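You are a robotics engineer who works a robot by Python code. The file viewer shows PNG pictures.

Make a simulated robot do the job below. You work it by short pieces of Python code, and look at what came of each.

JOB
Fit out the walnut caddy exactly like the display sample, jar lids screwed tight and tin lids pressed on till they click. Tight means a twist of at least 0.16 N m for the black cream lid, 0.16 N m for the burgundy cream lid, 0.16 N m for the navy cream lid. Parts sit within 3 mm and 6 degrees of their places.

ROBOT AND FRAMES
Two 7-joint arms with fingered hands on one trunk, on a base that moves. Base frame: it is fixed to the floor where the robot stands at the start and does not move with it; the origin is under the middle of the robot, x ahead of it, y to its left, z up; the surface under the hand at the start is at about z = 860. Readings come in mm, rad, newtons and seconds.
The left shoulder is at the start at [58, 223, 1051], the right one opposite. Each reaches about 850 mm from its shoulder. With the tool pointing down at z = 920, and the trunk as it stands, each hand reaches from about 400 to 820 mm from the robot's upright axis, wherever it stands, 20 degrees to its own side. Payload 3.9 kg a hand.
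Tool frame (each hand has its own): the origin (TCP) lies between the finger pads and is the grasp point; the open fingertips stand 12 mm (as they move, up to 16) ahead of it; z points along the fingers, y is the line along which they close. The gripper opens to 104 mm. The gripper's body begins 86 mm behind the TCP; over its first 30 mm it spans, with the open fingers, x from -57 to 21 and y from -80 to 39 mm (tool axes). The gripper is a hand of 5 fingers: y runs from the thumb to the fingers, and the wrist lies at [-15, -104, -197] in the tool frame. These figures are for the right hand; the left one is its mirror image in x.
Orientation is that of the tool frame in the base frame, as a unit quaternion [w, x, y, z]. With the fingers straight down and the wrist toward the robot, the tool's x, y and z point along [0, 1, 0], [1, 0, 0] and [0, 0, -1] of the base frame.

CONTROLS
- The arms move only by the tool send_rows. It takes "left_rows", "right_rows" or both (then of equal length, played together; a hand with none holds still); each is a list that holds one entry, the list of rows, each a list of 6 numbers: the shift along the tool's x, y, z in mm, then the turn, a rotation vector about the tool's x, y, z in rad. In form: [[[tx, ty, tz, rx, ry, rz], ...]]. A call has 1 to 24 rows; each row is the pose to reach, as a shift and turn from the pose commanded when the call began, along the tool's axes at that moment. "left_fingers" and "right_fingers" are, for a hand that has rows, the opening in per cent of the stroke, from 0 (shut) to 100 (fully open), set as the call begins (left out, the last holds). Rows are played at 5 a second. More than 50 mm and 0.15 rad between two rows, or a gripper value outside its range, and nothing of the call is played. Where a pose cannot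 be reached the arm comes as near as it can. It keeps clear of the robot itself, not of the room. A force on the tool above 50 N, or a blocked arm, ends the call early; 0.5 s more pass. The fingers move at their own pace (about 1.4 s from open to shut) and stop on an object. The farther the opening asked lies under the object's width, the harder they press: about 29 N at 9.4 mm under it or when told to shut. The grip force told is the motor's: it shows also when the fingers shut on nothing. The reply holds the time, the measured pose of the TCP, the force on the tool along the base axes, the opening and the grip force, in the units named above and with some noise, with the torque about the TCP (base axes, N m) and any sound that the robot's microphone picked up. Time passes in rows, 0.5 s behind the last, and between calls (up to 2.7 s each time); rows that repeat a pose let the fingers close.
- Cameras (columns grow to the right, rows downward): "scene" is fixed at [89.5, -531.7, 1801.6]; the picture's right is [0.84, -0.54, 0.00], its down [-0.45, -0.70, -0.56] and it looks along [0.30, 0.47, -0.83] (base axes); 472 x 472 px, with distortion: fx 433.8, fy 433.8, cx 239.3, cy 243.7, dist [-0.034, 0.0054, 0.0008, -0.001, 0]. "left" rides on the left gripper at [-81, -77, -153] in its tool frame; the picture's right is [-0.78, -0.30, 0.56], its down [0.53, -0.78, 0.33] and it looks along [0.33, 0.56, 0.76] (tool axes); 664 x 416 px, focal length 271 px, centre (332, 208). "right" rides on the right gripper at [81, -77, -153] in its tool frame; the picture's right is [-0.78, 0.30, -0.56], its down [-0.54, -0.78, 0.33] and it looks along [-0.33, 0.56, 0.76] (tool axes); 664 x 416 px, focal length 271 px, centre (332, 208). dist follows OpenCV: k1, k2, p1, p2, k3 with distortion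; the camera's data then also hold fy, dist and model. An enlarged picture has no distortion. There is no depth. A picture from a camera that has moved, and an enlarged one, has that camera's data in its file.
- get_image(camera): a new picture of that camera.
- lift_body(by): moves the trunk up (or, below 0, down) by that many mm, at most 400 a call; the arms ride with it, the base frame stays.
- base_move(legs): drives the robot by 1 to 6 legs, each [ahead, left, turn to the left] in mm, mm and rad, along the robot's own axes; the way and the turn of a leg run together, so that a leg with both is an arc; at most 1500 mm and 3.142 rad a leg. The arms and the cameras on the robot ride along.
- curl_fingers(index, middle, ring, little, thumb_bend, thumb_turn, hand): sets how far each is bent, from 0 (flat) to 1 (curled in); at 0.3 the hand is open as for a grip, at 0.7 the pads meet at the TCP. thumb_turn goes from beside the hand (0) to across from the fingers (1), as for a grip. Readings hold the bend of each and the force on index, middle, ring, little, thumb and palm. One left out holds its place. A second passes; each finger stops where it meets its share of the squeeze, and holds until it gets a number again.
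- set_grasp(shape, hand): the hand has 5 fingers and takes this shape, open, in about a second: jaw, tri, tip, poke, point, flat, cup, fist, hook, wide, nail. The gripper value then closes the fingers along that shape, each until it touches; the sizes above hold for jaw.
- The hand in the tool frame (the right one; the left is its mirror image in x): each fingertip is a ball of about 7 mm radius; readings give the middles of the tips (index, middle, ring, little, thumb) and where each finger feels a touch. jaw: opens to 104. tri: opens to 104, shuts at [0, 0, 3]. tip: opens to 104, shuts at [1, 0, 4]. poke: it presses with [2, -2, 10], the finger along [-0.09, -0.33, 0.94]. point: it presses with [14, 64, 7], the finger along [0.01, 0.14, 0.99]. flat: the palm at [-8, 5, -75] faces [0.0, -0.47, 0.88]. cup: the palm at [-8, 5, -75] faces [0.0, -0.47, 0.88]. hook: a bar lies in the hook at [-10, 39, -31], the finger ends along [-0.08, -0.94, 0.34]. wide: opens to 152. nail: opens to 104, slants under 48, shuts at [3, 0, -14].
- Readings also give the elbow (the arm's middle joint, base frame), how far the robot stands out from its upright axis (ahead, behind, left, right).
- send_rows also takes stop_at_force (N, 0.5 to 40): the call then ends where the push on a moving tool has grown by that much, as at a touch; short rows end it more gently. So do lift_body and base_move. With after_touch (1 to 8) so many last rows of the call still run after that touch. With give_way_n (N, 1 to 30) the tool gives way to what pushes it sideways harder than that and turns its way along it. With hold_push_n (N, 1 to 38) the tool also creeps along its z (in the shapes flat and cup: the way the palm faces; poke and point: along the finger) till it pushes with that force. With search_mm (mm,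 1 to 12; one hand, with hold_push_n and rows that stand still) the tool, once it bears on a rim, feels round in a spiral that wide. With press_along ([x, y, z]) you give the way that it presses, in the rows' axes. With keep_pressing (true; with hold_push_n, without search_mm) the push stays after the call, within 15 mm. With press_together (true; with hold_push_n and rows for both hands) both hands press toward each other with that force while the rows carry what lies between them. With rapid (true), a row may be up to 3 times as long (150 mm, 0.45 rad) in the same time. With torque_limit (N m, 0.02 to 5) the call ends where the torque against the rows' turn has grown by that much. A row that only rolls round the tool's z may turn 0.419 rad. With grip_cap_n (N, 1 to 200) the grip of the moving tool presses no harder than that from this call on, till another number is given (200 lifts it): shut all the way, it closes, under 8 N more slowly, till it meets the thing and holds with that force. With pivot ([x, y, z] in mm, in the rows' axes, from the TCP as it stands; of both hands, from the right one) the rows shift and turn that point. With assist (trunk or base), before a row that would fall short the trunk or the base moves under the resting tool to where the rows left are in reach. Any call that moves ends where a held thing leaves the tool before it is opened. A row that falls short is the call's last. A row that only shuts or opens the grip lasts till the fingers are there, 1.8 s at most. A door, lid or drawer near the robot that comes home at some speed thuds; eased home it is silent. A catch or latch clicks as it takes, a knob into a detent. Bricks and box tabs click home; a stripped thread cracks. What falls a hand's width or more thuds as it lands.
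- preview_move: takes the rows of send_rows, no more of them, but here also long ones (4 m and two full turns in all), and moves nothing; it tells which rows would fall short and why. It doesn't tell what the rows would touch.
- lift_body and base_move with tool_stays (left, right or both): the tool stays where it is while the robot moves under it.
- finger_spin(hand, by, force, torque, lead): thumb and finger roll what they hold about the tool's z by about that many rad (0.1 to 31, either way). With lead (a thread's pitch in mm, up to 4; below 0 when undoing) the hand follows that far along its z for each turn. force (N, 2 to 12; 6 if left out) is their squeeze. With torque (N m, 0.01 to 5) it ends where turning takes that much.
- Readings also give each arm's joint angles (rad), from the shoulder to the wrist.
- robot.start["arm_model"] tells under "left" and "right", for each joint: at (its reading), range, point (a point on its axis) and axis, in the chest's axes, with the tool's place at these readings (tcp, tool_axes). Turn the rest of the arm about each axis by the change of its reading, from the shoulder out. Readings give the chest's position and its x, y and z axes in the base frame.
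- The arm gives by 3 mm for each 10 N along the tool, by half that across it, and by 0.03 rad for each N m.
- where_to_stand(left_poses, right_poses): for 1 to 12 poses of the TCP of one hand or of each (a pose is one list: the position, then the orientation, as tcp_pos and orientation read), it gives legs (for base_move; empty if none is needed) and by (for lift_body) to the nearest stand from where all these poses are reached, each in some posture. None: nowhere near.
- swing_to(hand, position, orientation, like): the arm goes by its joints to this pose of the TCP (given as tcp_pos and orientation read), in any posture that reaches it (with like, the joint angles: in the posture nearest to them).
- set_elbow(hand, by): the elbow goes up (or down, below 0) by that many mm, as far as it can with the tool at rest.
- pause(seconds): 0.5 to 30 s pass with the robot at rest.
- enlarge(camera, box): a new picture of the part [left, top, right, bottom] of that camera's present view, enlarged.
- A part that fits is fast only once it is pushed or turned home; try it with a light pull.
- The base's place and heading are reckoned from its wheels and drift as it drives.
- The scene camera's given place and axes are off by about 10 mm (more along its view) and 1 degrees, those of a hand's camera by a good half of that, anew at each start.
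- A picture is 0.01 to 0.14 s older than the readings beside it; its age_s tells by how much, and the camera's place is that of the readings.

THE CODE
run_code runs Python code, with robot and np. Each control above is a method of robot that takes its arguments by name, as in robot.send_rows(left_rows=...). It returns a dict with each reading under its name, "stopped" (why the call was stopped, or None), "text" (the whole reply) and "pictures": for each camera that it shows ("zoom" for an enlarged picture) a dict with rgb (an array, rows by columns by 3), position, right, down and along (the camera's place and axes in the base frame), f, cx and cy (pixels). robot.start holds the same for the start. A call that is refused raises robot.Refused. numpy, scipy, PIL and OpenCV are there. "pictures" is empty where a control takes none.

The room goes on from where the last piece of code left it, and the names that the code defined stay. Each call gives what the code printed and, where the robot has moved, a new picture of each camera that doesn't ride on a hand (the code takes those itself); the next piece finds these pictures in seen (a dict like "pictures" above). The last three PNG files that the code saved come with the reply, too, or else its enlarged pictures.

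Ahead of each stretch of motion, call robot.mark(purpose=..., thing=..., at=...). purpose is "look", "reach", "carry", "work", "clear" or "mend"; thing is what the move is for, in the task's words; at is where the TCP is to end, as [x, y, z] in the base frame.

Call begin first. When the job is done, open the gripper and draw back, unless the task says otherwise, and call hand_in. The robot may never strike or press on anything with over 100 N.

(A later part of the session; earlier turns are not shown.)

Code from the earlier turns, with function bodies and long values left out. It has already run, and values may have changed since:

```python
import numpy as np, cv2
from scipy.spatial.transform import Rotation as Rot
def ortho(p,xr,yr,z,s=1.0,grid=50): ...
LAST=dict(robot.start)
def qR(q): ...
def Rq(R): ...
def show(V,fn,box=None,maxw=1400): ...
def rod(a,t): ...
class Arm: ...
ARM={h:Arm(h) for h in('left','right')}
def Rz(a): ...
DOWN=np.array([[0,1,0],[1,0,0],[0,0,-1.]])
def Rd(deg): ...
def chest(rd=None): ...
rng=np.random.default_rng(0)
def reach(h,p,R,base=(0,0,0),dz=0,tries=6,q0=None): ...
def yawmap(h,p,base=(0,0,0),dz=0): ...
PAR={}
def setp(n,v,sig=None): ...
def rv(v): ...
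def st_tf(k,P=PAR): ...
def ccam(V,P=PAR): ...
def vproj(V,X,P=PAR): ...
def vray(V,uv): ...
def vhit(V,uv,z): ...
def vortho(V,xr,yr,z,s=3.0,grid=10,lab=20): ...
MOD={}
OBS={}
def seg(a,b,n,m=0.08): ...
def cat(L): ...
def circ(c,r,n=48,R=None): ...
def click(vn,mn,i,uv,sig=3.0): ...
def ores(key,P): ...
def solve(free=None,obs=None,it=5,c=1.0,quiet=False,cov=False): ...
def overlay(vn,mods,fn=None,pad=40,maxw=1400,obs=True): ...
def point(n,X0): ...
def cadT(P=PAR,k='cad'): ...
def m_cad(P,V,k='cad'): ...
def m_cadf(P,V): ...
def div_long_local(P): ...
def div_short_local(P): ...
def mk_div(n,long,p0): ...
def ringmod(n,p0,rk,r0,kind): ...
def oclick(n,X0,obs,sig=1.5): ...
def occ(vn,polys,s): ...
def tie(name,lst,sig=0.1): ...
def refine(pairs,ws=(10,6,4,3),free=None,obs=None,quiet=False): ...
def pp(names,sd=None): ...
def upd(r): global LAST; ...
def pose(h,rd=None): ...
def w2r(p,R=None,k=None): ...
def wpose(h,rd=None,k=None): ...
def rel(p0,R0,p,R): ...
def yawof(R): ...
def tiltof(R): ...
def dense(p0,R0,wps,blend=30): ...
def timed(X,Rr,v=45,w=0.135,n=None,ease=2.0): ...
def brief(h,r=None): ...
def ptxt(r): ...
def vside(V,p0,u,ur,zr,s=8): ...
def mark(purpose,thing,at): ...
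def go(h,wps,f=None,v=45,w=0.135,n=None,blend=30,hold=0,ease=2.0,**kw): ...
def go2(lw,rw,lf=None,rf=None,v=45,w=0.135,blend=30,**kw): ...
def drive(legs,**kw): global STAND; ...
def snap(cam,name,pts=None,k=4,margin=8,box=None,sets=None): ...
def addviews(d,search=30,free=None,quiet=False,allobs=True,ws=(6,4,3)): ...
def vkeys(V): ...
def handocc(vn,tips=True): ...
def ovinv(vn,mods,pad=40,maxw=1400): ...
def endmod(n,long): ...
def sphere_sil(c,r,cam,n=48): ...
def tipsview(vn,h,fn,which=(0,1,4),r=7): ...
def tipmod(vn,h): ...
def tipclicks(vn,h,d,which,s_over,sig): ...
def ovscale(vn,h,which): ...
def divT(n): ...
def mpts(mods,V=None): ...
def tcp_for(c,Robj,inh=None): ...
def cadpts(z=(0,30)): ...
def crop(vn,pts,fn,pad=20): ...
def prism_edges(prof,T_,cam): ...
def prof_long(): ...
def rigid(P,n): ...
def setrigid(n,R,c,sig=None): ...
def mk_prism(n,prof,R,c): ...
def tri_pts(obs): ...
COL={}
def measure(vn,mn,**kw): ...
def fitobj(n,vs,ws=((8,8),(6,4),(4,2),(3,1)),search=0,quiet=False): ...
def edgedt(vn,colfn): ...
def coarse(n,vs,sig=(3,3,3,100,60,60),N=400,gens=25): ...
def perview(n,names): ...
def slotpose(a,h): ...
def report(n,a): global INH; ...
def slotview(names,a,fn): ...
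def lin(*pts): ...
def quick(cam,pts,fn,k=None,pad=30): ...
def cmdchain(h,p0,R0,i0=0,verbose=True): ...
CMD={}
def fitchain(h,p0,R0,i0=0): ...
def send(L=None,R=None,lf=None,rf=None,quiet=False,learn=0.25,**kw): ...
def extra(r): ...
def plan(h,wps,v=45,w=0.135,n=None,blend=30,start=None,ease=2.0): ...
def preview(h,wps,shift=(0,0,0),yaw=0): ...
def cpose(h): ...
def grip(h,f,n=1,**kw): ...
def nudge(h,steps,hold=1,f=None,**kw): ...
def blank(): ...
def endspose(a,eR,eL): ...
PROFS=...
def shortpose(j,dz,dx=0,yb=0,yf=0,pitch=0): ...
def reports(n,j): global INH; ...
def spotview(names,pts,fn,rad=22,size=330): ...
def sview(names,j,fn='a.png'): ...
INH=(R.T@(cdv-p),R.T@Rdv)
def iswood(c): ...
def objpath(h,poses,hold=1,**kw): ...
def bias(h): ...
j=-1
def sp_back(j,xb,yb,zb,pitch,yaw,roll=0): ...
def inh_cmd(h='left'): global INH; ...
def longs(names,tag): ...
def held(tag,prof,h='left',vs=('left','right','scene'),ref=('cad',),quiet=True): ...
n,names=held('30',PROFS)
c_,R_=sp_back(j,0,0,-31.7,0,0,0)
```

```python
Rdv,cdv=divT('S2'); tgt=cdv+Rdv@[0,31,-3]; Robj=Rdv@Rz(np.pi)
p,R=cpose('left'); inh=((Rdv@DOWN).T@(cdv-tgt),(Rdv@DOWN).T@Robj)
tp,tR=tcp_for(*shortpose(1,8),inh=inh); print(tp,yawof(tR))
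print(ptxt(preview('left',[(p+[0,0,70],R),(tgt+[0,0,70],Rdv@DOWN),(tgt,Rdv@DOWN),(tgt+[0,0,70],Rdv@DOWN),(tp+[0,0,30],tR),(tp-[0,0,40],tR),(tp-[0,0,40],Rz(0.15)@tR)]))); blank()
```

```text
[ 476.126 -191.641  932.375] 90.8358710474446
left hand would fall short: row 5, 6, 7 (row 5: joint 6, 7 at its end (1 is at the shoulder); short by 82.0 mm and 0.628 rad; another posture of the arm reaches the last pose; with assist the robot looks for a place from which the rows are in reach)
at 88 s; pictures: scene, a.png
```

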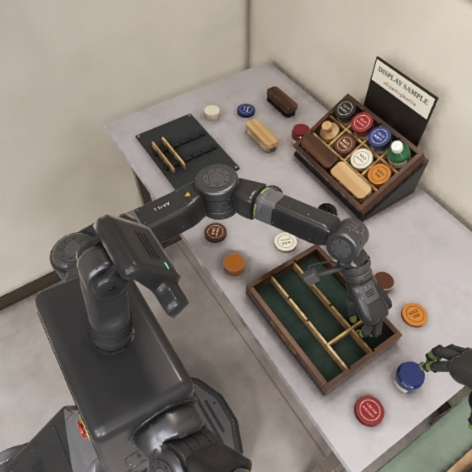

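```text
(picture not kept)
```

```python
def postures(h,p,R,n=40,margin=0.02):
    c,Rc=chest(); A=ARM[h]; p,R=w2r(p,R); pl=Rc.T@(p-c); Rl=Rc.T@R; out=[]
    for k in range(n):
        q,e=A.ik(pl,Rl,rng.uniform(A.lim[:,0],A.lim[:,1]),margin=margin,it=80)
        if e<2e-3: out.append((q,c+Rc@A.fk(q)[2][3]))
    out.sort(key=lambda t:(np.sign(t[0][5]),t[1][2])); return out
for q,e in postures('left',tp-[0,0,30],tR,60): print(q.round(2),e.round(0))
print(LAST['left_elbow'],LAST['left_joint angles'])
a=[(p+[0,0,70],R),(tgt+[0,0,70],Rdv@DOWN),(tgt,Rdv@DOWN),(tgt+[0,0,70],Rdv@DOWN)]
for mid in ([((470,150,960),Rd(85))],[((470,-100,960),Rd(0))],[((420,0,1000),Rd(70))],[((560,50,940),Rd(70))]):
    print(mid[0][0],ptxt(preview('left',a+mid+[(tp+[0,0,30],tR),(tp-[0,0,40],tR)])))
blank()
```

```text
[ 2.09 -0.12 -1.86  1.31  1.85 -1.99  2.9 ] [ 374.  -13. 1155.]
[ 2.09 -0.12 -1.86  1.31  1.85 -1.99  2.9 ] [ 374.  -13. 1155.]
[ 2.13 -0.13 -1.92  1.31  1.91 -1.94  2.88] [ 369.  -17. 1167.]
[ 2.5  -0.38 -2.44  1.31  2.45 -1.56  2.61] [ 297.  -89. 1244.]
[ 2.09 -0.12 -1.86  1.31 -1.29  1.99 -0.24] [ 374.  -13. 1155.]
[ 2.09 -0.12 -1.86  1.31 -1.29  1.99 -0.24] [ 374.  -13. 1155.]
[ 2.09 -0.12 -1.86  1.31 -1.29  1.99 -0.24] [ 374.  -13. 1155.]
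[ 2.09 -0.12 -1.86  1.31 -1.29  1.99 -0.24] [ 374.  -13. 1156.]
[ 2.09 -0.12 -1.87  1.31 -1.29  1.98 -0.25] [ 374.  -13. 1156.]
[ 2.21 -0.17 -2.03  1.31 -1.14  1.86 -0.3 ] [ 358.  -27. 1188.]
[ 2.23 -0.17 -2.05  1.31 -1.11  1.84 -0.3 ] [ 356.  -29. 1192.]
[ 2.48 -0.37 -2.42  1.31 -0.71  1.57 -0.52] [ 300.  -86. 1243.]
[395.6, 47.1, 1061.9] [1.773, 0.059, -1.497, 1.213, 1.852, -1.045, -0.548]
(470, 150, 960) left hand would fall short: row 6, 7 (row 6: joint 6, 7 at its end (1 is at the shoulder); short by 37.0 mm and 0.663 rad; another posture of the arm reaches the last pose; with assist the robot looks for a place from which the rows are in reach)
(470, -100, 960) left hand would fall short: row 6, 7 (row 6: joint 6, 7 at its end (1 is at the shoulder); short by 14.0 mm and 0.698 rad; another posture of the arm reaches the last pose; with assist the robot looks for a place from which the rows are in reach)
(420, 0, 1000) left hand would fall short: row 6, 7 (row 6: joint 6, 7 at its end (1 is at the shoulder); short by 23.0 mm and 0.646 rad; another posture of the arm reaches the last pose; with assist the robot looks for a place from which the rows are in reach)
(560, 50, 940) left hand would fall short: row 6, 7 (row 6: joint 6, 7 at its end (1 is at the shoulder); short by 32.0 mm and 0.75 rad; another posture of the arm reaches the last pose; with assist the robot looks for a place from which the rows are in reach)
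at 88 s; pictures: scene, a.png
```

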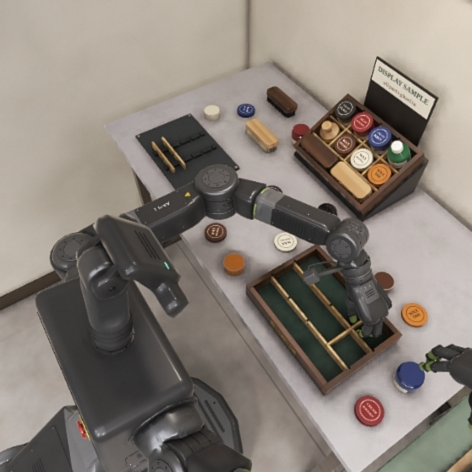

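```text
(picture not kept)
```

```python
for dz in (-80,-140):
    print('trunk',-dz,ptxt(preview('left',a+[(tp+[0,0,30],tR),(tp-[0,0,40],tR),(tp-[0,0,40],Rz(.15)@tR)],shift=(0,0,dz))))
for al in (-0.25,0.25):
    T=rv([0,al,0]); print('pitch',al,ptxt(preview('left',[(x,R_@T) for x,R_ in a+[(tp+[0,0,30],tR),(tp-[0,0,40],tR)]])))
for al in (-0.2,0.2):
    T=rv([al,0,0]); print('roll',al,ptxt(preview('left',[(x,R_@T) for x,R_ in a+[(tp+[0,0,30],tR),(tp-[0,0,40],tR)]])))
for sh in ((0,60,0),(0,120,0),(-60,60,0),(60,0,0),(-60,0,0)):
    print('shift',sh,ptxt(preview('left',a+[(tp+[0,0,30]+sh,tR),(tp-[0,0,40]+sh,tR)])))
blank()
```

```text
trunk 80 left hand would fall short: row 5, 6, 7 (row 5: joint 6, 7 at its end (1 is at the shoulder); short by 58.0 mm and 0.454 rad; another posture of the arm reaches the last pose; with assist the robot looks for a place from which the rows are in reach)
trunk 140 left hand would fall short: row 5, 6, 7 (row 5: joint 6, 7 at its end (1 is at the shoulder); short by 52.0 mm and 0.401 rad; another posture of the arm reaches the last pose; with assist the robot looks for a place from which the rows are in reach)
pitch -0.25 left hand would fall short: row 5, 6 (row 5: joint 6, 7 at its end (1 is at the shoulder); short by 36.0 mm and 0.262 rad; another posture of the arm reaches the last pose; with assist the robot looks for a place from which the rows are in reach)
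pitch 0.25 left hand would fall short: row 5, 6 (row 5: joint 6, 7 at its end (1 is at the shoulder); short by 122.0 mm and 0.942 rad; another posture of the arm reaches the last pose; with assist the robot looks for a place from which the rows are in reach)
roll -0.2 left hand would fall short: row 5, 6 (row 5: joint 6, 7 at its end (1 is at the shoulder); short by 121.0 mm and 0.925 rad; another posture of the arm reaches the last pose; with assist the robot looks for a place from which the rows are in reach)
roll 0.2 left hand would fall short: row 5, 6 (row 5: joint 6, 7 at its end (1 is at the shoulder); short by 58.0 mm and 0.454 rad; another posture of the arm reaches the last pose; with assist the robot looks for a place from which the rows are in reach)
shift (0, 60, 0) left hand would fall short: row 5, 6 (row 5: joint 6, 7 at its end (1 is at the shoulder); short by 78.0 mm and 0.663 rad; another posture of the arm reaches the last pose; with assist the robot looks for a place from which the rows are in reach)
shift (0, 120, 0) left hand would fall short: row 5, 6 (row 5: joint 6, 7 at its end (1 is at the shoulder); short by 78.0 mm and 0.75 rad; another posture of the arm reaches the last pose; with assist the robot looks for a place from which the rows are in reach)
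shift (-60, 60, 0) left hand would fall short: row 5, 6 (row 5: joint 6, 7 at its end (1 is at the shoulder); short by 40.0 mm and 0.349 rad; another posture of the arm reaches the last pose; with assist the robot looks for a place from which the rows are in reach)
shift (60, 0, 0) left hand would fall short: row 5, 6 (row 5: joint 6, 7 at its end (1 is at the shoulder); short by 124.0 mm and 0.942 rad; another posture of the arm reaches the last pose; with assist the robot looks for a place from which the rows are in reach)
shift (-60, 0, 0) left hand would fall short: row 5, 6 (row 5: joint 6, 7 at its end (1 is at the shoulder); short by 39.0 mm and 0.297 rad; another posture of the arm reaches the last pose; with assist the robot looks for a place from which the rows are in reach)
at 88 s; pictures: scene, a.png
```

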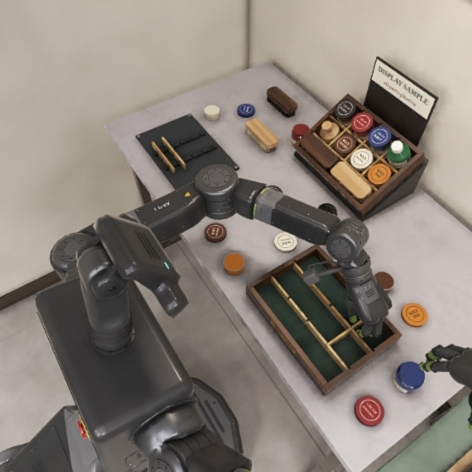

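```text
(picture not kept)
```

```python
def ikw(h,p,R,q0,margin=0.03):
    c,Rc=chest(); p,R=w2r(p,R); return ARM[h].ik(Rc.T@(p-c),Rc.T@R,q0,margin=margin,it=150)
def simswing(h,qa,qb,n=10):
    c,Rc=chest()
    for t in np.linspace(0,1,n+1):
        p_,R_,ps,_=ARM[h].fk(np.array(qa)*(1-t)+np.array(qb)*t); R_=Rc@R_
        print('%.1f'%t,(c+Rc@p_).round(0),'yaw %.0f tilt %.0f'%(yawof(R_),np.degrees(np.arccos(-R_[2,2]))),'elbow',(c+Rc@ps[3]).round(0))
qa,e=ikw('left',tgt+[0,0,95],Rdv@DOWN,[1.75,1.6,-1.45,1.5,1.64,-1.1,-0.13]); print(qa,e)
qb,e=ikw('left',tp+[0,0,45],tR,[2.42,-0.3,-2.3,1.31,2.3,-1.65,2.7]); print(qb,e)
simswing('left',qa,qb)
qc,e=ikw('left',tp-[0,0,40],tR,qb); print(qc,e); blank()
```

```text
[ 1.889  1.615 -1.293  1.456  1.616 -1.357 -0.157] 5.284687964146785e-06
[ 2.518 -0.268 -2.253  1.237  2.333 -1.783  2.611] 0.00030999915831732397
0.0 [445. 426. 983.] yaw 0 tilt 0 elbow [  72.  372. 1057.]
0.1 [499. 334. 984.] yaw 2 tilt 12 elbow [ 132.  366. 1068.]
0.2 [535. 242. 992.] yaw 3 tilt 23 elbow [ 189.  348. 1087.]
0.3 [ 554.  154. 1001.] yaw 6 tilt 31 elbow [ 238.  319. 1110.]
0.4 [ 559.   72. 1008.] yaw 13 tilt 36 elbow [ 279.  280. 1138.]
0.5 [ 553.   -1. 1011.] yaw 24 tilt 39 elbow [ 310.  234. 1167.]
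0.6 [ 541.  -63. 1010.] yaw 39 tilt 38 elbow [ 329.  181. 1196.]
0.7 [ 525. -113. 1003.] yaw 55 tilt 34 elbow [ 337.  123. 1221.]
0.8 [ 508. -150.  994.] yaw 69 tilt 25 elbow [ 334.   63. 1242.]
0.9 [ 492. -176.  985.] yaw 80 tilt 14 elbow [ 321.    2. 1256.]
1.0 [ 477. -192.  977.] yaw 91 tilt 0 elbow [ 299.  -57. 1260.]
[ 2.395 -0.304 -2.319  1.314  2.292 -1.624  2.714] 0.0005754167305212855
at 88 s; pictures: a.png
```

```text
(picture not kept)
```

```python
mark('reach','short divider',tgt)
r=go('left',[(p+[0,0,70],R),(tgt+[0,-60,70],Rdv@DOWN),(tgt+[0,0,55],Rdv@DOWN),(tgt,Rdv@DOWN)],v=45,blend=35,ease=3)
r=grip('left',1,n=2,grip_cap_n=13); print(r['left_fingertips'])
p,R=wpose('left'); INH=(R.T@(cdv-p),R.T@Robj); INH[0][1]=-0.5; INH[0][2]-=0.5
tp,tR=tcp_for(*shortpose(1,9)); mark('carry','short divider',tp-[0,0,41])
p,R=cpose('left')
r=go('left',[(p+[0.5,0,22],R),(p+[0,0,95],R)],v=30,blend=10); print(r['left_fingertips']); blank()
```

```text
| left_touch: [-, -, -, -, [-3.1, -19.4, 12.3]]
left t=93.9 p=[443.04 426.67 888.9 ] yaw=0.18 tilt=[-1.4 -1.4] F=[-0.1, 0.5, 0.7] M=[-0.01, 0.01, -0.03] w=16.2 gf=0.0 ff=[0.0, 0.0, 0.0, 0.1, 0.8, 0.1] q=[1.94, 1.7, -1.63, 1.54, 1.65, -1.07, -0.18]
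   rows 23 meas-cmd [-1.4   0.48  0.72] [-1.5 -1.4 -1. ]
  | left_mean force: [0.07, -0.08, 0.79]
  | left_touch: [[-8.7, 2.7, 4.1], [8.9, 2.7, 2.9], -, -, [0.3, -2.3, 3.3]]
left t=95.7 p=[443.74 425.87 887.7 ] yaw=0.27 tilt=[-1.4 -1.4] F=[0.5, -0.7, 0.3] M=[0.0, -0.02, 0.0] w=1.2 gf=12.8 ff=[6.9, 5.1, 0.0, 0.0, 12.1, 0.0] q=[1.93, 1.7, -1.63, 1.54, 1.65, -1.07, -0.18]
   rows 2 meas-cmd [-0.35 -0.44 -0.66] [-1.3 -1.2  0.5]
[[-8.7, 7.0, 3.2], [8.8, 7.9, 4.5], [24.6, -6.9, -62.0], [36.2, -6.9, -67.8], [0.3, -7.9, 3.4]]
  | left_touch: [[-7.4, 3.0, 4.2], [8.6, 2.8, 2.8], -, -, [0.6, -1.5, 2.5]]
left t=97.3 p=[444.34 426.57 983.3 ] yaw=0.18 tilt=[-1.4 -1.4] F=[0.1, 0.1, 1.0] M=[-0.01, -0.03, -0.02] w=1.3 gf=13.6 ff=[6.3, 5.4, 0.0, 0.0, 11.7, 0.0] q=[2.02, 1.62, -1.41, 1.46, 1.61, -1.36, -0.15]
   rows 6 meas-cmd [ 0.25  0.26 -0.06] [-1.3 -1.2 -0.9]
[[-8.4, 6.8, 4.2], [8.8, 7.9, 4.5], [24.1, -4.6, -65.1], [37.0, -4.6, -70.2], [-0.2, -7.2, 3.1]]
at 97 s; pictures: scene, a.png
```

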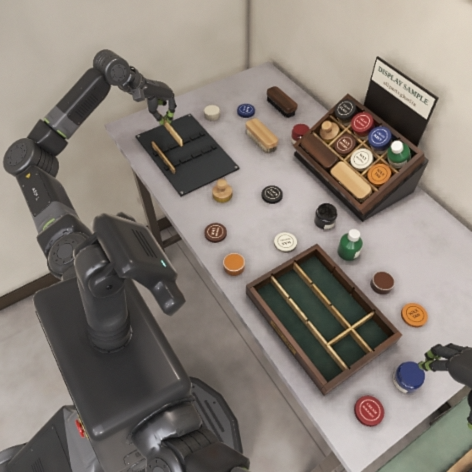

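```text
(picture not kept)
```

```python
def swing(h,p,R,like=None):
    pr,Rr=w2r(p,R); kw={} if like is None else dict(like=[float(v) for v in like])
    r=upd(robot.swing_to(hand=h,position=[float(v) for v in pr],orientation=Rq(Rr),**kw)); extra(r); brief(h)
    if r['stopped']: print('STOPPED',r['stopped']); CMD[h]=pose(h)
    else: CMD[h]=(pr,Rr); pm,Rm=pose(h); print('   meas-cmd',(pm-pr).round(2),(Rot.from_matrix(Rm@Rr.T).as_rotvec()*1000).round(1))
    return r
qb,e=ikw('left',tp+[0,0,28],tR,[2.42,-0.3,-2.3,1.31,2.3,-1.65,2.7])
r=swing('left',tp+[0,0,28],tR,qb); j=1
print(ptxt(preview('left',[(tp,tR),(tp-[0,0,42],tR),(tp-[0,0,42],Rz(0.1)@tR),(tp-[0,0,42],Rz(-0.1)@tR)])))
n,names=held('31',PROFS); coarse(n,names,sig=(2,2,2,60,40,40)); fitobj(n,names); reports(n,j); overlay(names[0],[n,'cad'],'a.png',pad=50); overlay(names[1],[n],'b.png',pad=150)
```

```text
| left_touch: [[-8.0, 2.7, 3.9], [9.2, 3.1, 3.1], -, -, [0.4, -1.9, 3.4]]
left t=102.3 p=[ 476.01 -190.76  960.2 ] yaw=90.40 tilt=[2. 4.] F=[-0.3, -0.1, -0.4] M=[-0.02, 0.0, 0.0] w=0.4 gf=13.0 ff=[6.0, 5.6, 0.0, 0.0, 11.6, 0.0] q=[2.24, -0.13, -1.89, 1.26, 1.97, -2.01, 2.81]
   meas-cmd [-0.43  0.38 -0.2 ] [ 0.6  5.5 -8. ]
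every row is in reach
{'l31': ([0.1, -2.4, -0.5, -2.2, 0.0, 1.0], 0.25), 'r31': ([0.2, -0.9, 0.2, 1.1, 0.2, -0.9], 0.19), 's31': (None, 0.17)}
l31/H31 n49 m0.22; r31/H31 n81 m0.41; s31/H31 n30 m0.59
back [-0.14 -2.52 34.49] mid [-0.12 -1.46 36.  ] front [-0.12 -0.41 37.5 ] rot [-21.6  21.8 -14.9]
in-hand change [-0.79 -1.11  0.62] [22.2 16.2  7. ]
at 102 s; pictures: scene, a.png, b.png
```

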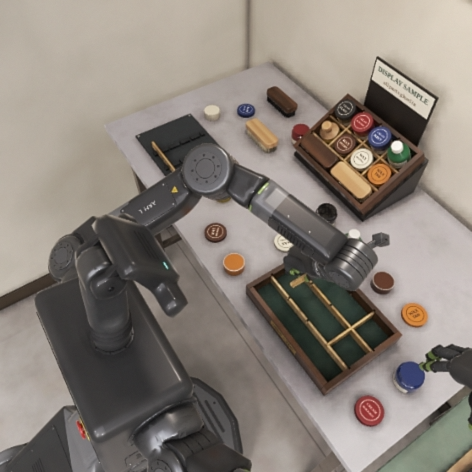

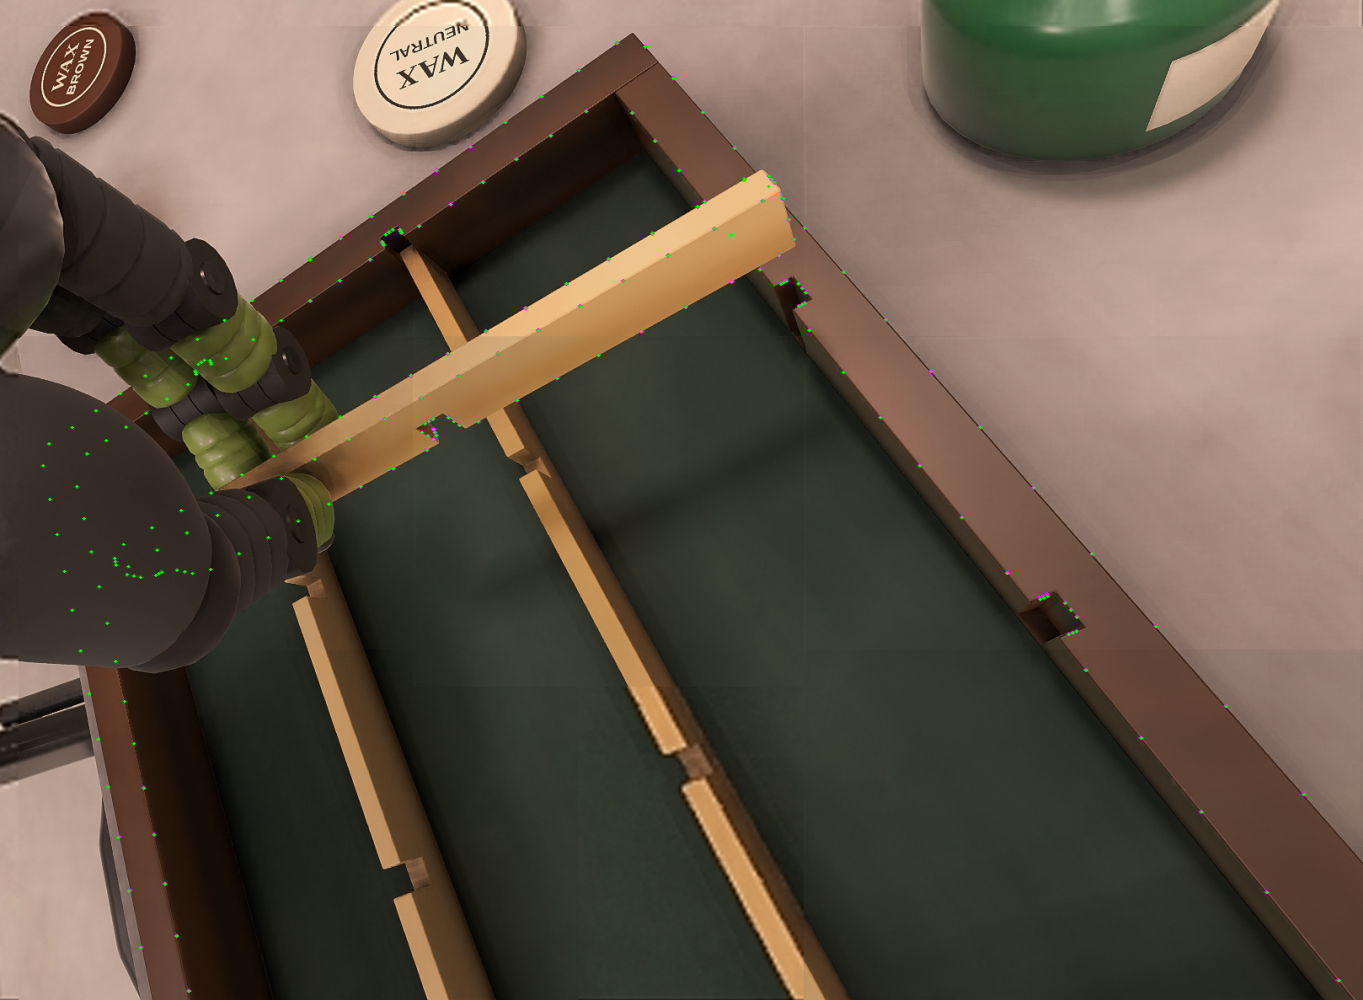

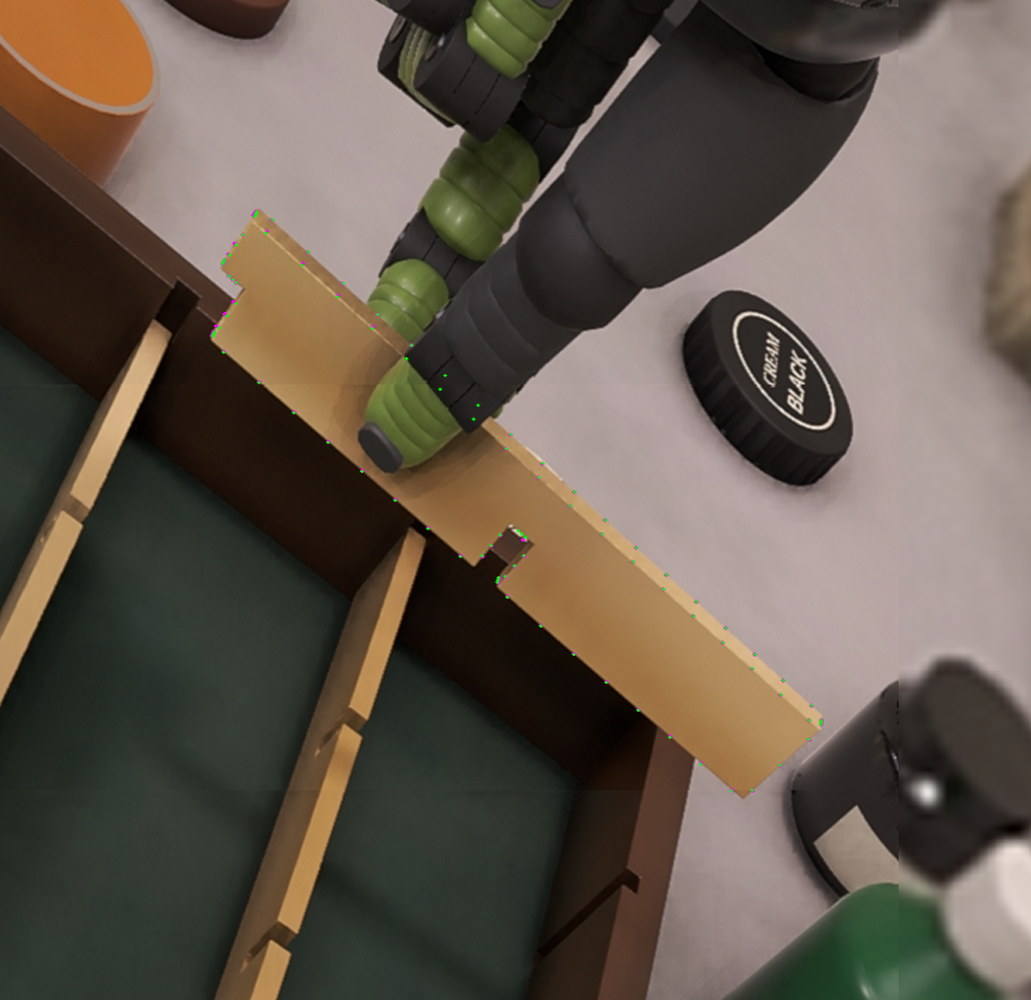

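```python
inh_cmd(); mark('work','short divider',tcp_for(*shortpose(1,-32))[0])
r=objpath('left',[(sp_back(j,-1.3,1.2,8,10,12),3),(sp_back(j,-1.3,1.2,1.5,10,12),2)])
n,names=held('32',PROFS); coarse(n,names,sig=(1,1,1,15,15,15)); fitobj(n,names); reports(n,j); sview(names,j); longs(names,'32')
```

```text
| left_touch: [[-8.1, 3.2, 4.3], [8.2, 3.0, 2.5], -, -, [-0.1, -1.6, 2.8]]
left t=104.0 p=[ 475.71 -189.66  926.3 ] yaw=92.24 tilt=[22.1 -5.6] F=[-0.3, 0.0, 0.2] M=[0.02, 0.0, 0.02] w=0.3 gf=13.4 ff=[6.3, 5.5, 0.0, 0.0, 11.8, 0.0] q=[2.15, -0.13, -1.88, 1.29, 1.91, -2.01, 2.89]
   rows 6 meas-cmd [0.71 0.93 0.04] [-1.4  7.  -2.7]
{'l32': ([-1.0, -1.0, -0.8, -1.5, 0.8, 1.0], 0.28), 'r32': ([0.2, -0.9, 0.3, 1.1, 0.1, -1.1], 0.21), 's32': (None, 0.18)}
l32/H32 n48 m0.29; r32/H32 n83 m0.32; s32/H32 n28 m0.58
back [-1.28  2.43  1.77] mid [-1.27  1.45  2.48] front [-1.29  0.48  3.18] rot [-2.  10.1 14.1]
in-hand change [ 0.71  0.32 -0.45] [ 0.8 -6.7 -5. ]
long 3 [-0.06 -0.31 -9.82] [-0.3 -1.5]
long 4 [-0.49 -0.51 -9.84] [ 0.2 -0.3]
at 104 s; pictures: scene, a.png
```

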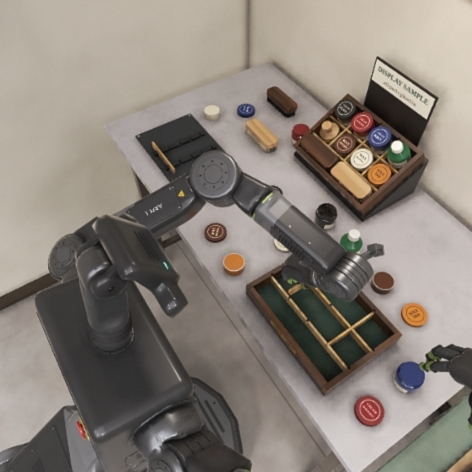

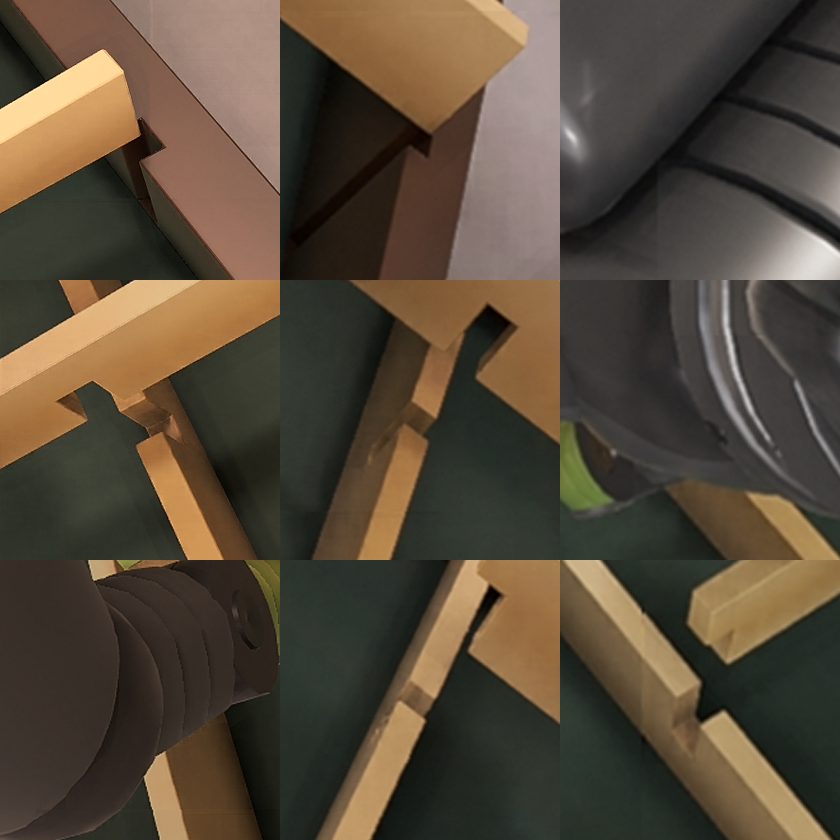

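```python
inh_cmd()
r=objpath('left',[(sp_back(j,-1.3,1.5,-1.6,15,8),2),(sp_back(j,-1.3,-5,-2.6,20,-33),4),(sp_back(j,-0.5,-1.5,-5.5,15,-8),2)])
n,names=held('33',PROFS); coarse(n,names,sig=(1,1,1,15,20,15)); fitobj(n,names); reports(n,j); sview(names,j)
```

```text
| left_touch: [[-9.5, 3.1, 4.4], [9.0, 2.4, 3.4], -, -, [-0.8, -1.5, 2.7]]
left t=106.0 p=[ 475.8  -192.66  920.9 ] yaw=91.09 tilt=[28.  -1.7] F=[1.2, -0.1, -0.9] M=[-0.03, 0.01, -0.01] w=0.0 gf=13.2 ff=[6.8, 5.4, 0.1, 0.1, 12.1, 0.0] q=[2.14, -0.14, -1.89, 1.29, 1.9, -2.0, 2.88]
   rows 9 meas-cmd [-0.09 -0.35  1.42] [ 2.9  6.4 -0.5]
{'l33': ([1.1, -0.6, 0.1, -0.4, -0.2, -0.6], 0.36), 'r33': ([-0.0, -0.9, 0.3, 1.2, 0.1, -0.9], 0.2), 's33': (None, 0.18)}
l33/H33 n31 m0.26; r33/H33 n81 m0.27; s33/H33 n29 m0.37
back [-0.62  0.06 -5.26] mid [-0.6  -1.07 -3.81] front [-0.61 -2.18 -2.38] rot [ 7.4 20.8 16.1]
in-hand change [-0.09  0.06  0.58] [ -4.7   0.  -24.6]
at 106 s; pictures: scene, a.png
```

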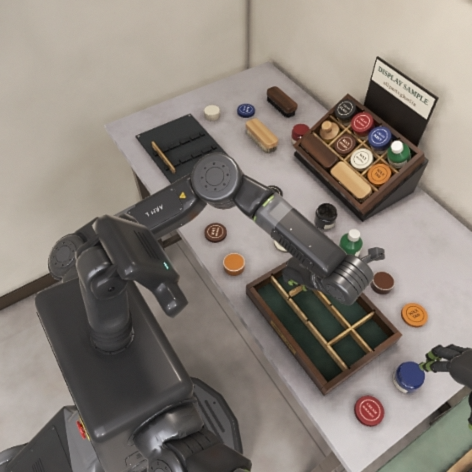

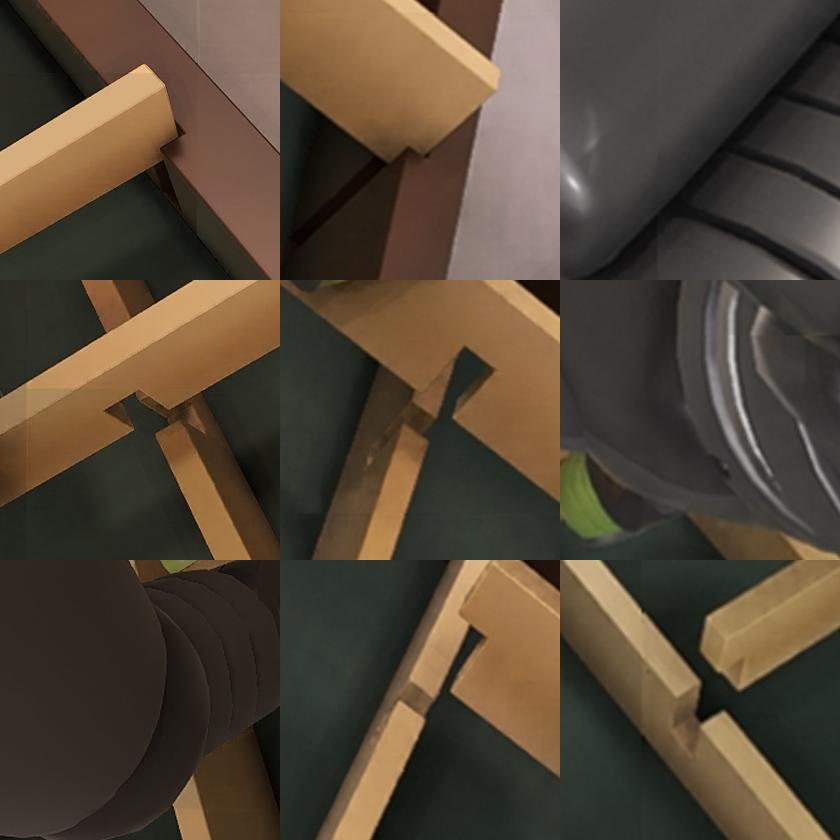

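```python
inh_cmd()
r=objpath('left',[(sp_back(j,0.3,0,-8,5,3),2),(sp_back(j,0.1,0,-20.3,0,3),3)],stop_at_force=5)
n,names=held('34',PROFS); coarse(n,names,sig=(.5,1,1,15,20,15)); fitobj(n,names); reports(n,j); sview(names,j); longs(names,'34')
```

```text
| left_touch: [[-8.8, 2.1, 4.0], [9.1, 2.0, 3.0], -, -, [-0.2, -2.1, 2.6]]
left t=107.7 p=[ 476.41 -189.96  902.2 ] yaw=90.53 tilt=[ 20.1 -31.9] F=[-0.6, -0.9, 0.6] M=[0.02, 0.06, 0.03] w=0.0 gf=13.0 ff=[6.9, 5.5, 0.0, 0.0, 12.2, 0.0] q=[2.05, -0.11, -1.84, 1.33, 1.8, -2.01, 2.93]
   rows 6 meas-cmd [ 0.19  0.95 -0.13] [ 2.3 -2.6  2.2]
{'l34': ([-0.7, -0.4, 0.4, -0.4, 0.8, -0.0], 0.25), 'r34': ([-0.3, -0.7, 0.4, 0.9, 0.2, -0.9], 0.17), 's34': (None, 0.19)}
l34/H34 n35 m0.29; r34/H34 n64 m0.25; s34/H34 n25 m0.57
back [ -0.31  -0.16 -21.54] mid [ -0.31   0.15 -21.26] front [ -0.34   0.46 -20.98] rot [-0.8  4.1 -4.5]
in-hand change [ 0.55 -0.63  0.87] [3.4 6.5 9.6]
long 3 [ 0.   -0.1  -9.94] [-0.4 -1.6]
long 4 [-0.44 -0.36 -9.99] [0.3 0.7]
at 108 s; pictures: scene, a.png
```

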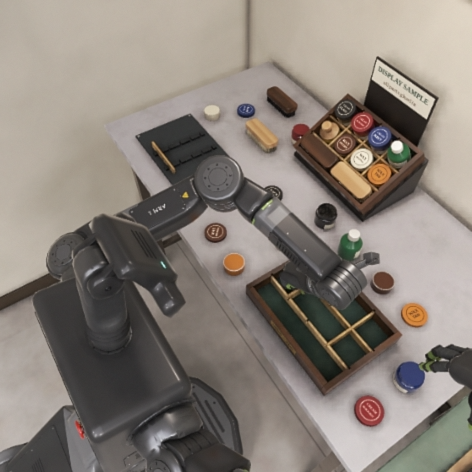

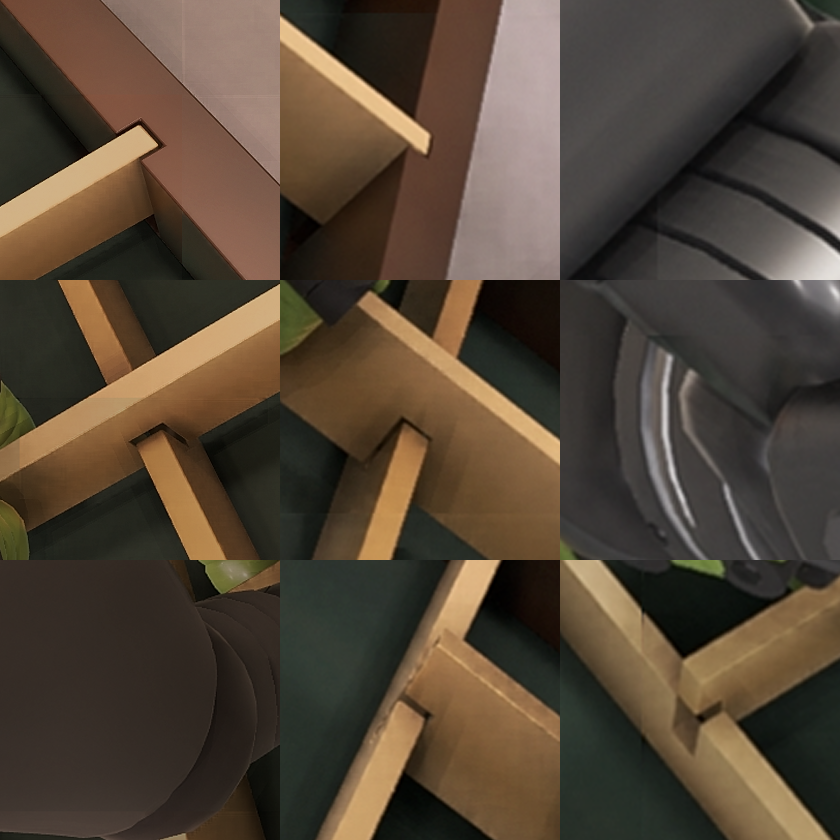

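```python
r=nudge('left',lin(([0,-0.8,-0.9,0,0,5],1),([0,-2.2,-1.6,0,0,15],3),([0,-1.0,-4.5,0,0,10],2)))
n,names=held('35',PROFS); coarse(n,names,sig=(.5,.7,1.5,10,20,15)); fitobj(n,names); reports(n,j); sview(names,j)
```

```text
| left_touch: [[-9.2, 2.6, 3.6], [8.2, 2.1, 3.4], -, -, [-0.1, -3.3, 2.6]]
left t=109.2 p=[ 476.5  -191.56  898.2 ] yaw=90.99 tilt=[ 22.2 -27.8] F=[-2.1, 2.9, 1.3] M=[0.05, -0.02, 0.01] w=0.7 gf=13.2 ff=[8.4, 5.3, 0.0, 0.1, 11.2, 0.0] q=[2.04, -0.12, -1.84, 1.32, 1.8, -2.01, 2.94]
   rows 7 meas-cmd [0.28 0.35 0.37] [4.1 1.4 0.2]
{'l35': ([0.5, -1.6, 0.1, -1.4, 0.7, 0.3], 0.29), 'r35': ([0.0, -0.9, 0.3, 1.2, -0.1, -0.8], 0.21), 's35': (None, 0.18)}
l35/H35 n36 m0.27; r35/H35 n55 m0.22; s35/H35 n25 m0.21
back [  0.32  -0.09 -21.99] mid [  0.35  -0.42 -23.73] front [  0.34  -0.74 -25.46] rot [ 11.7 -24.9   4.8]
in-hand change [ 0.03  0.54 -1.61] [-10.7 -32.9  -1.5]
at 109 s; pictures: scene, a.png
```

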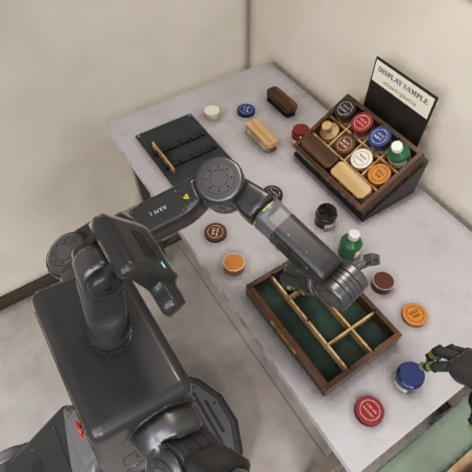

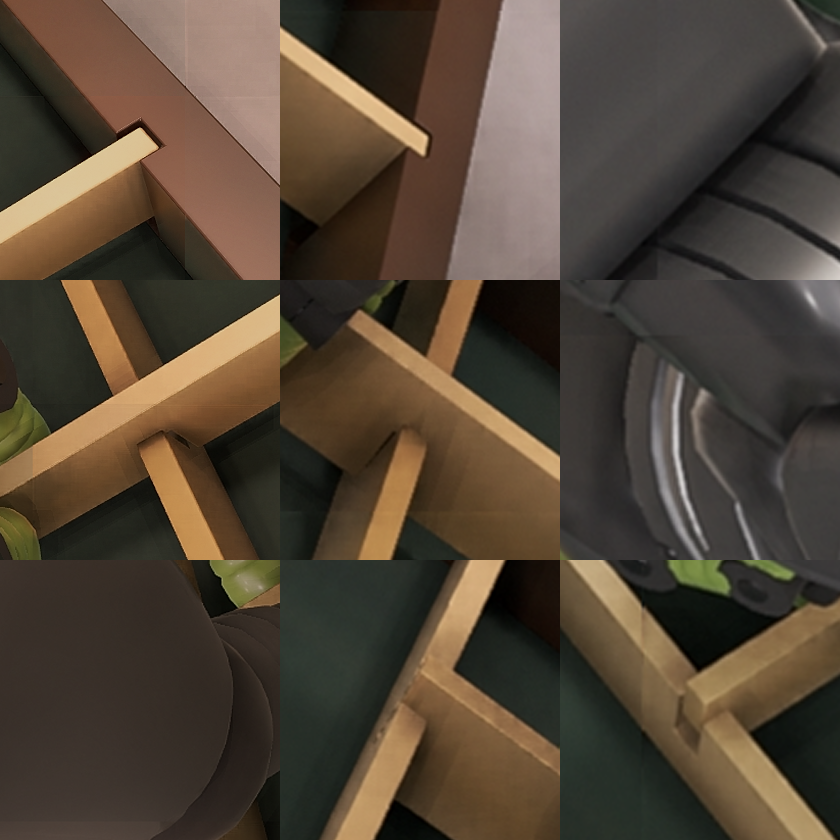

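```python
r=nudge('left',lin(([-0.8,0.9,-3,0,20,0],1),([-0.8,0.9,-9.5,0,25,0],2)),stop_at_force=12)
def shorttop(names,j,tag):
    c_,R_=sp_back(j,0,0,-31.8,0,0,0); n='T%d_%s'%(j,tag); setrigid(n,R_,c_,[1,1,3,10,30,1e-3])
    def fn(P,V,n=n):
        X,T=div_short_local(P); R,c=rigid(P,n); return X@R.T+c,T@R.T
    MOD[n]=([n],fn,'edge'); COL[n]=iswood; fitobj(n,names,ws=((6,3),(4,1.5),(3,0.7)),quiet=True); Ro,co=rigid(PAR,n); Rc,cc=cadT()
    E=(np.array([[0,70.6,0],[0,-70.6,0]])@Ro.T+co-cc)@Rc-[0,j*PAR['cads'][5],0]; print('top back/front',E.round(2).tolist()); return E[:,2].max()
n,names=held('36',PROFS); z=shorttop(names,j,'36'); sview(names,j)
if z<-9.0:
    mark('clear','short divider',wpose('left')[0]+[0,0,70]); r=grip('left',16)
```

```text
| left_touch: [[-9.5, 1.5, 3.7], [9.0, 2.6, 2.9], -, -, [0.8, -2.9, 2.5]]
left t=110.4 p=[ 477.11 -190.46  889.9 ] yaw=90.86 tilt=[18.  -5.9] F=[1.1, 0.8, 6.8] M=[0.03, -0.02, 0.03] w=1.3 gf=13.5 ff=[8.4, 5.3, 0.0, 0.0, 13.0, 0.1] q=[2.02, -0.12, -1.84, 1.31, 1.79, -2.01, 2.92]
   rows 4 meas-cmd [1.69 0.56 1.57] [ 0.4 -1.6 -1.6]
{'l36': ([-0.9, -1.2, -0.3, -0.3, -1.1, 4.3], 0.71), 'r36': ([-0.0, -0.7, 0.5, 0.8, 0.0, -0.8], 0.2), 's36': (None, 0.17)}
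top back/front [[99.62, -0.21, -9.97], [-41.58, -0.59, -10.12]]
left t=113.0 p=[ 477.41 -191.06  891.4 ] yaw=90.75 tilt=[18.  -7.9] F=[0.2, 0.1, -0.2] M=[0.01, 0.01, -0.02] w=15.8 gf=0.1 ff=[0.0, 0.0, 0.0, 0.0, 0.0, 0.0] q=[2.03, -0.12, -1.84, 1.31, 1.79, -2.01, 2.92]
   rows 1 meas-cmd [ 1.99 -0.04  3.07] [ 0.4 -3.6 -3.7]
at 113 s; pictures: scene, a.png
```

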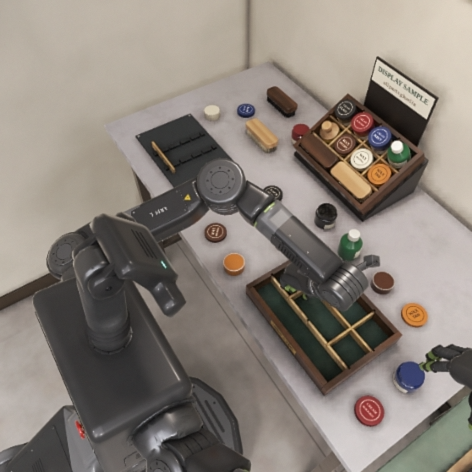

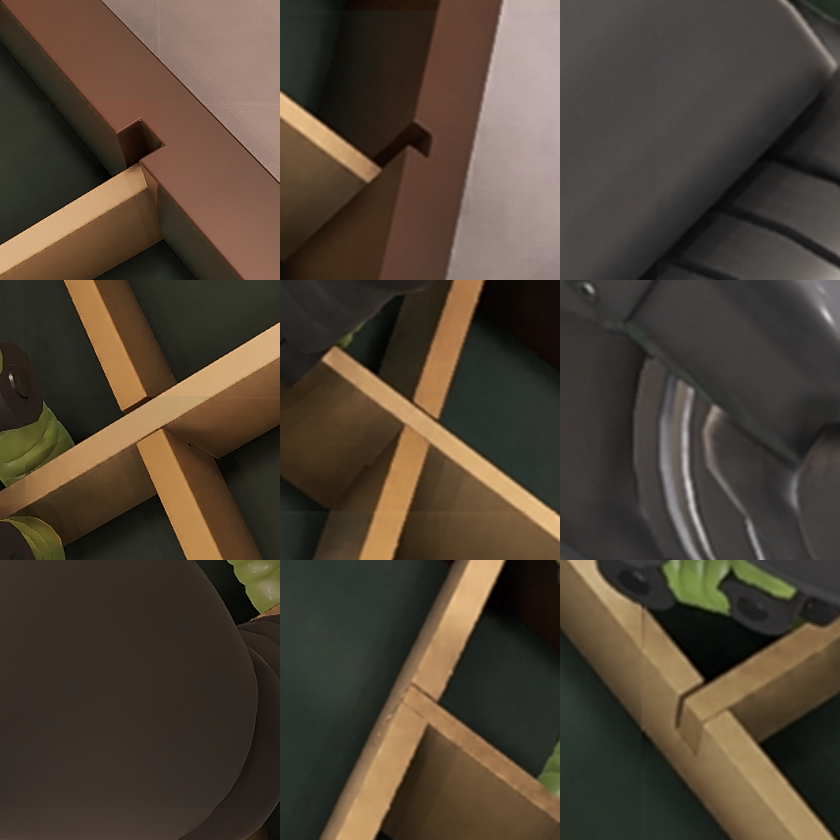

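```python
Rdv,cdv=divT('S3'); tgt=cdv+Rdv@[0,-30,-3]; Robj=Rdv
p,R=cpose('left'); inh=((Rdv@DOWN).T@(cdv-tgt),(Rdv@DOWN).T@Robj)
tp,tR=tcp_for(*shortpose(0,8),inh=inh); print(tp,yawof(tR))
wp=[(p+[0,0,55],R),(tgt+[0,-60,70],Rdv@DOWN),(tgt+[0,0,55],Rdv@DOWN),(tgt,Rdv@DOWN)]
print(ptxt(preview('left',wp+[(tgt+[0,0,70],Rdv@DOWN),(tp+[0,0,30],tR),(tp-[0,0,40],tR)]))); blank()
```

```text
[ 478.131 -260.525  932.375] -89.16412895255543
left hand would fall short: row 6, 7 (row 6: joint 3, 7 at its end (1 is at the shoulder); short by 319.0 mm and 2.391 rad; another posture of the arm reaches the last pose; with assist the robot looks for a place from which the rows are in reach)
at 113 s; pictures: scene, a.png
```

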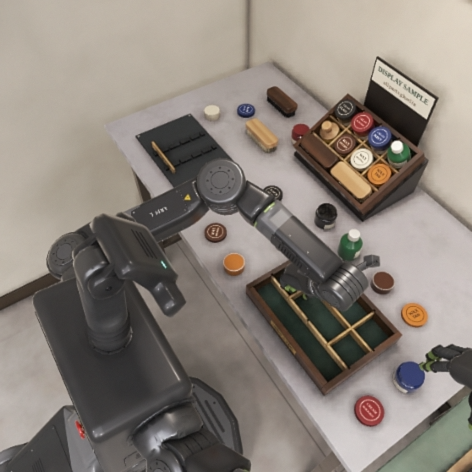

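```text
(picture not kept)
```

```python
qa,e=ikw('left',p+[0,0,70],R,LAST['left_joint angles'],margin=0); print(qa,e)
for q,e_ in postures('left',tgt+[0,0,70],Rdv@DOWN,24): print(q.round(2),e_.round(0))
qb,e=ikw('left',tgt+[0,0,70],Rdv@DOWN,[1.5,1.4,-0.8,1.7,1.35,-1.35,0.05]); print(qb,e)
simswing('left',qa,qb); blank()
```

```text
[ 2.225 -0.142 -1.907  1.259  1.966 -2.007  2.817] 0.0004852924234738076
[ 0.56  0.98  0.62  1.81  1.04 -1.97 -0.13] [149. 322. 902.]
[ 0.18  1.2   0.71  1.8   1.29 -1.69 -0.01] [ 83. 354. 951.]
[-0.03  1.28  0.83  1.81  1.37 -1.58  0.02] [ 64. 361. 973.]
[-1.12  1.38  1.65  1.81  1.57 -1.3   0.05] [  24.  369. 1044.]
[ 1.79  0.1   1.3   1.81 -1.03 -1.98 -1.7 ] [ 390.   96. 1080.]
[ 1.84  0.09  1.34  1.81 -1.08 -1.93 -1.73] [ 389.   92. 1095.]
[ 1.26  1.84 -0.9   1.8   1.72 -1.1   0.03] [   8.  364. 1099.]
[ 1.17  1.86 -0.85  1.8   1.75 -1.07  0.02] [   7.  362. 1109.]
[ 2.01  0.06  1.48  1.81 -1.23 -1.76 -1.81] [ 379.   83. 1147.]
[ 2.52  0.12  1.89  1.81 -1.63 -1.22 -1.88] [ 299.  101. 1279.]
[ 2.56  0.13  1.92  1.81 -1.67 -1.17 -1.88] [ 291.  105. 1287.]
[ 2.72  0.2   2.04  1.81 -1.82 -0.99 -1.84] [ 250.  125. 1315.]
[ 2.91  0.31  2.18  1.81 -2.06 -0.77 -1.73] [ 194.  160. 1335.]
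[ 0.31  2.37 -0.66  1.8  -0.42  0.5   2.56] [  48.  280. 1282.]
[ 0.13  2.54 -0.74  1.81  0.21  0.47  2.05] [  89.  240. 1318.]
[2.93 0.32 2.19 1.8  1.06 0.75 1.42] [ 190.  162. 1335.]
[ 1.291  1.833 -0.923  1.805  1.715 -1.111  0.031] 0.00012466446632014786
0.0 [ 476. -192.  958.] yaw 91 tilt 1 elbow [ 353.  -21. 1201.]
0.1 [ 486. -172.  944.] yaw 83 tilt 17 elbow [ 371.   43. 1178.]
0.2 [ 496. -145.  935.] yaw 75 tilt 32 elbow [ 375.  107. 1150.]
0.3 [ 507. -107.  929.] yaw 63 tilt 43 elbow [ 363.  169. 1118.]
0.4 [515. -58. 924.] yaw 46 tilt 49 elbow [ 338.  226. 1089.]
0.5 [519.   1. 919.] yaw 28 tilt 51 elbow [ 298.  276. 1064.]
0.6 [516.  70. 914.] yaw 16 tilt 49 elbow [ 248.  317. 1048.]
0.7 [503. 144. 911.] yaw 10 tilt 42 elbow [ 190.  348. 1042.]
0.8 [480. 220. 914.] yaw 8 tilt 31 elbow [ 128.  366. 1049.]
0.9 [448. 295. 929.] yaw 5 tilt 17 elbow [  66.  372. 1067.]
1.0 [410. 363. 958.] yaw 0 tilt 0 elbow [   9.  364. 1096.]
at 113 s; pictures: a.png
```

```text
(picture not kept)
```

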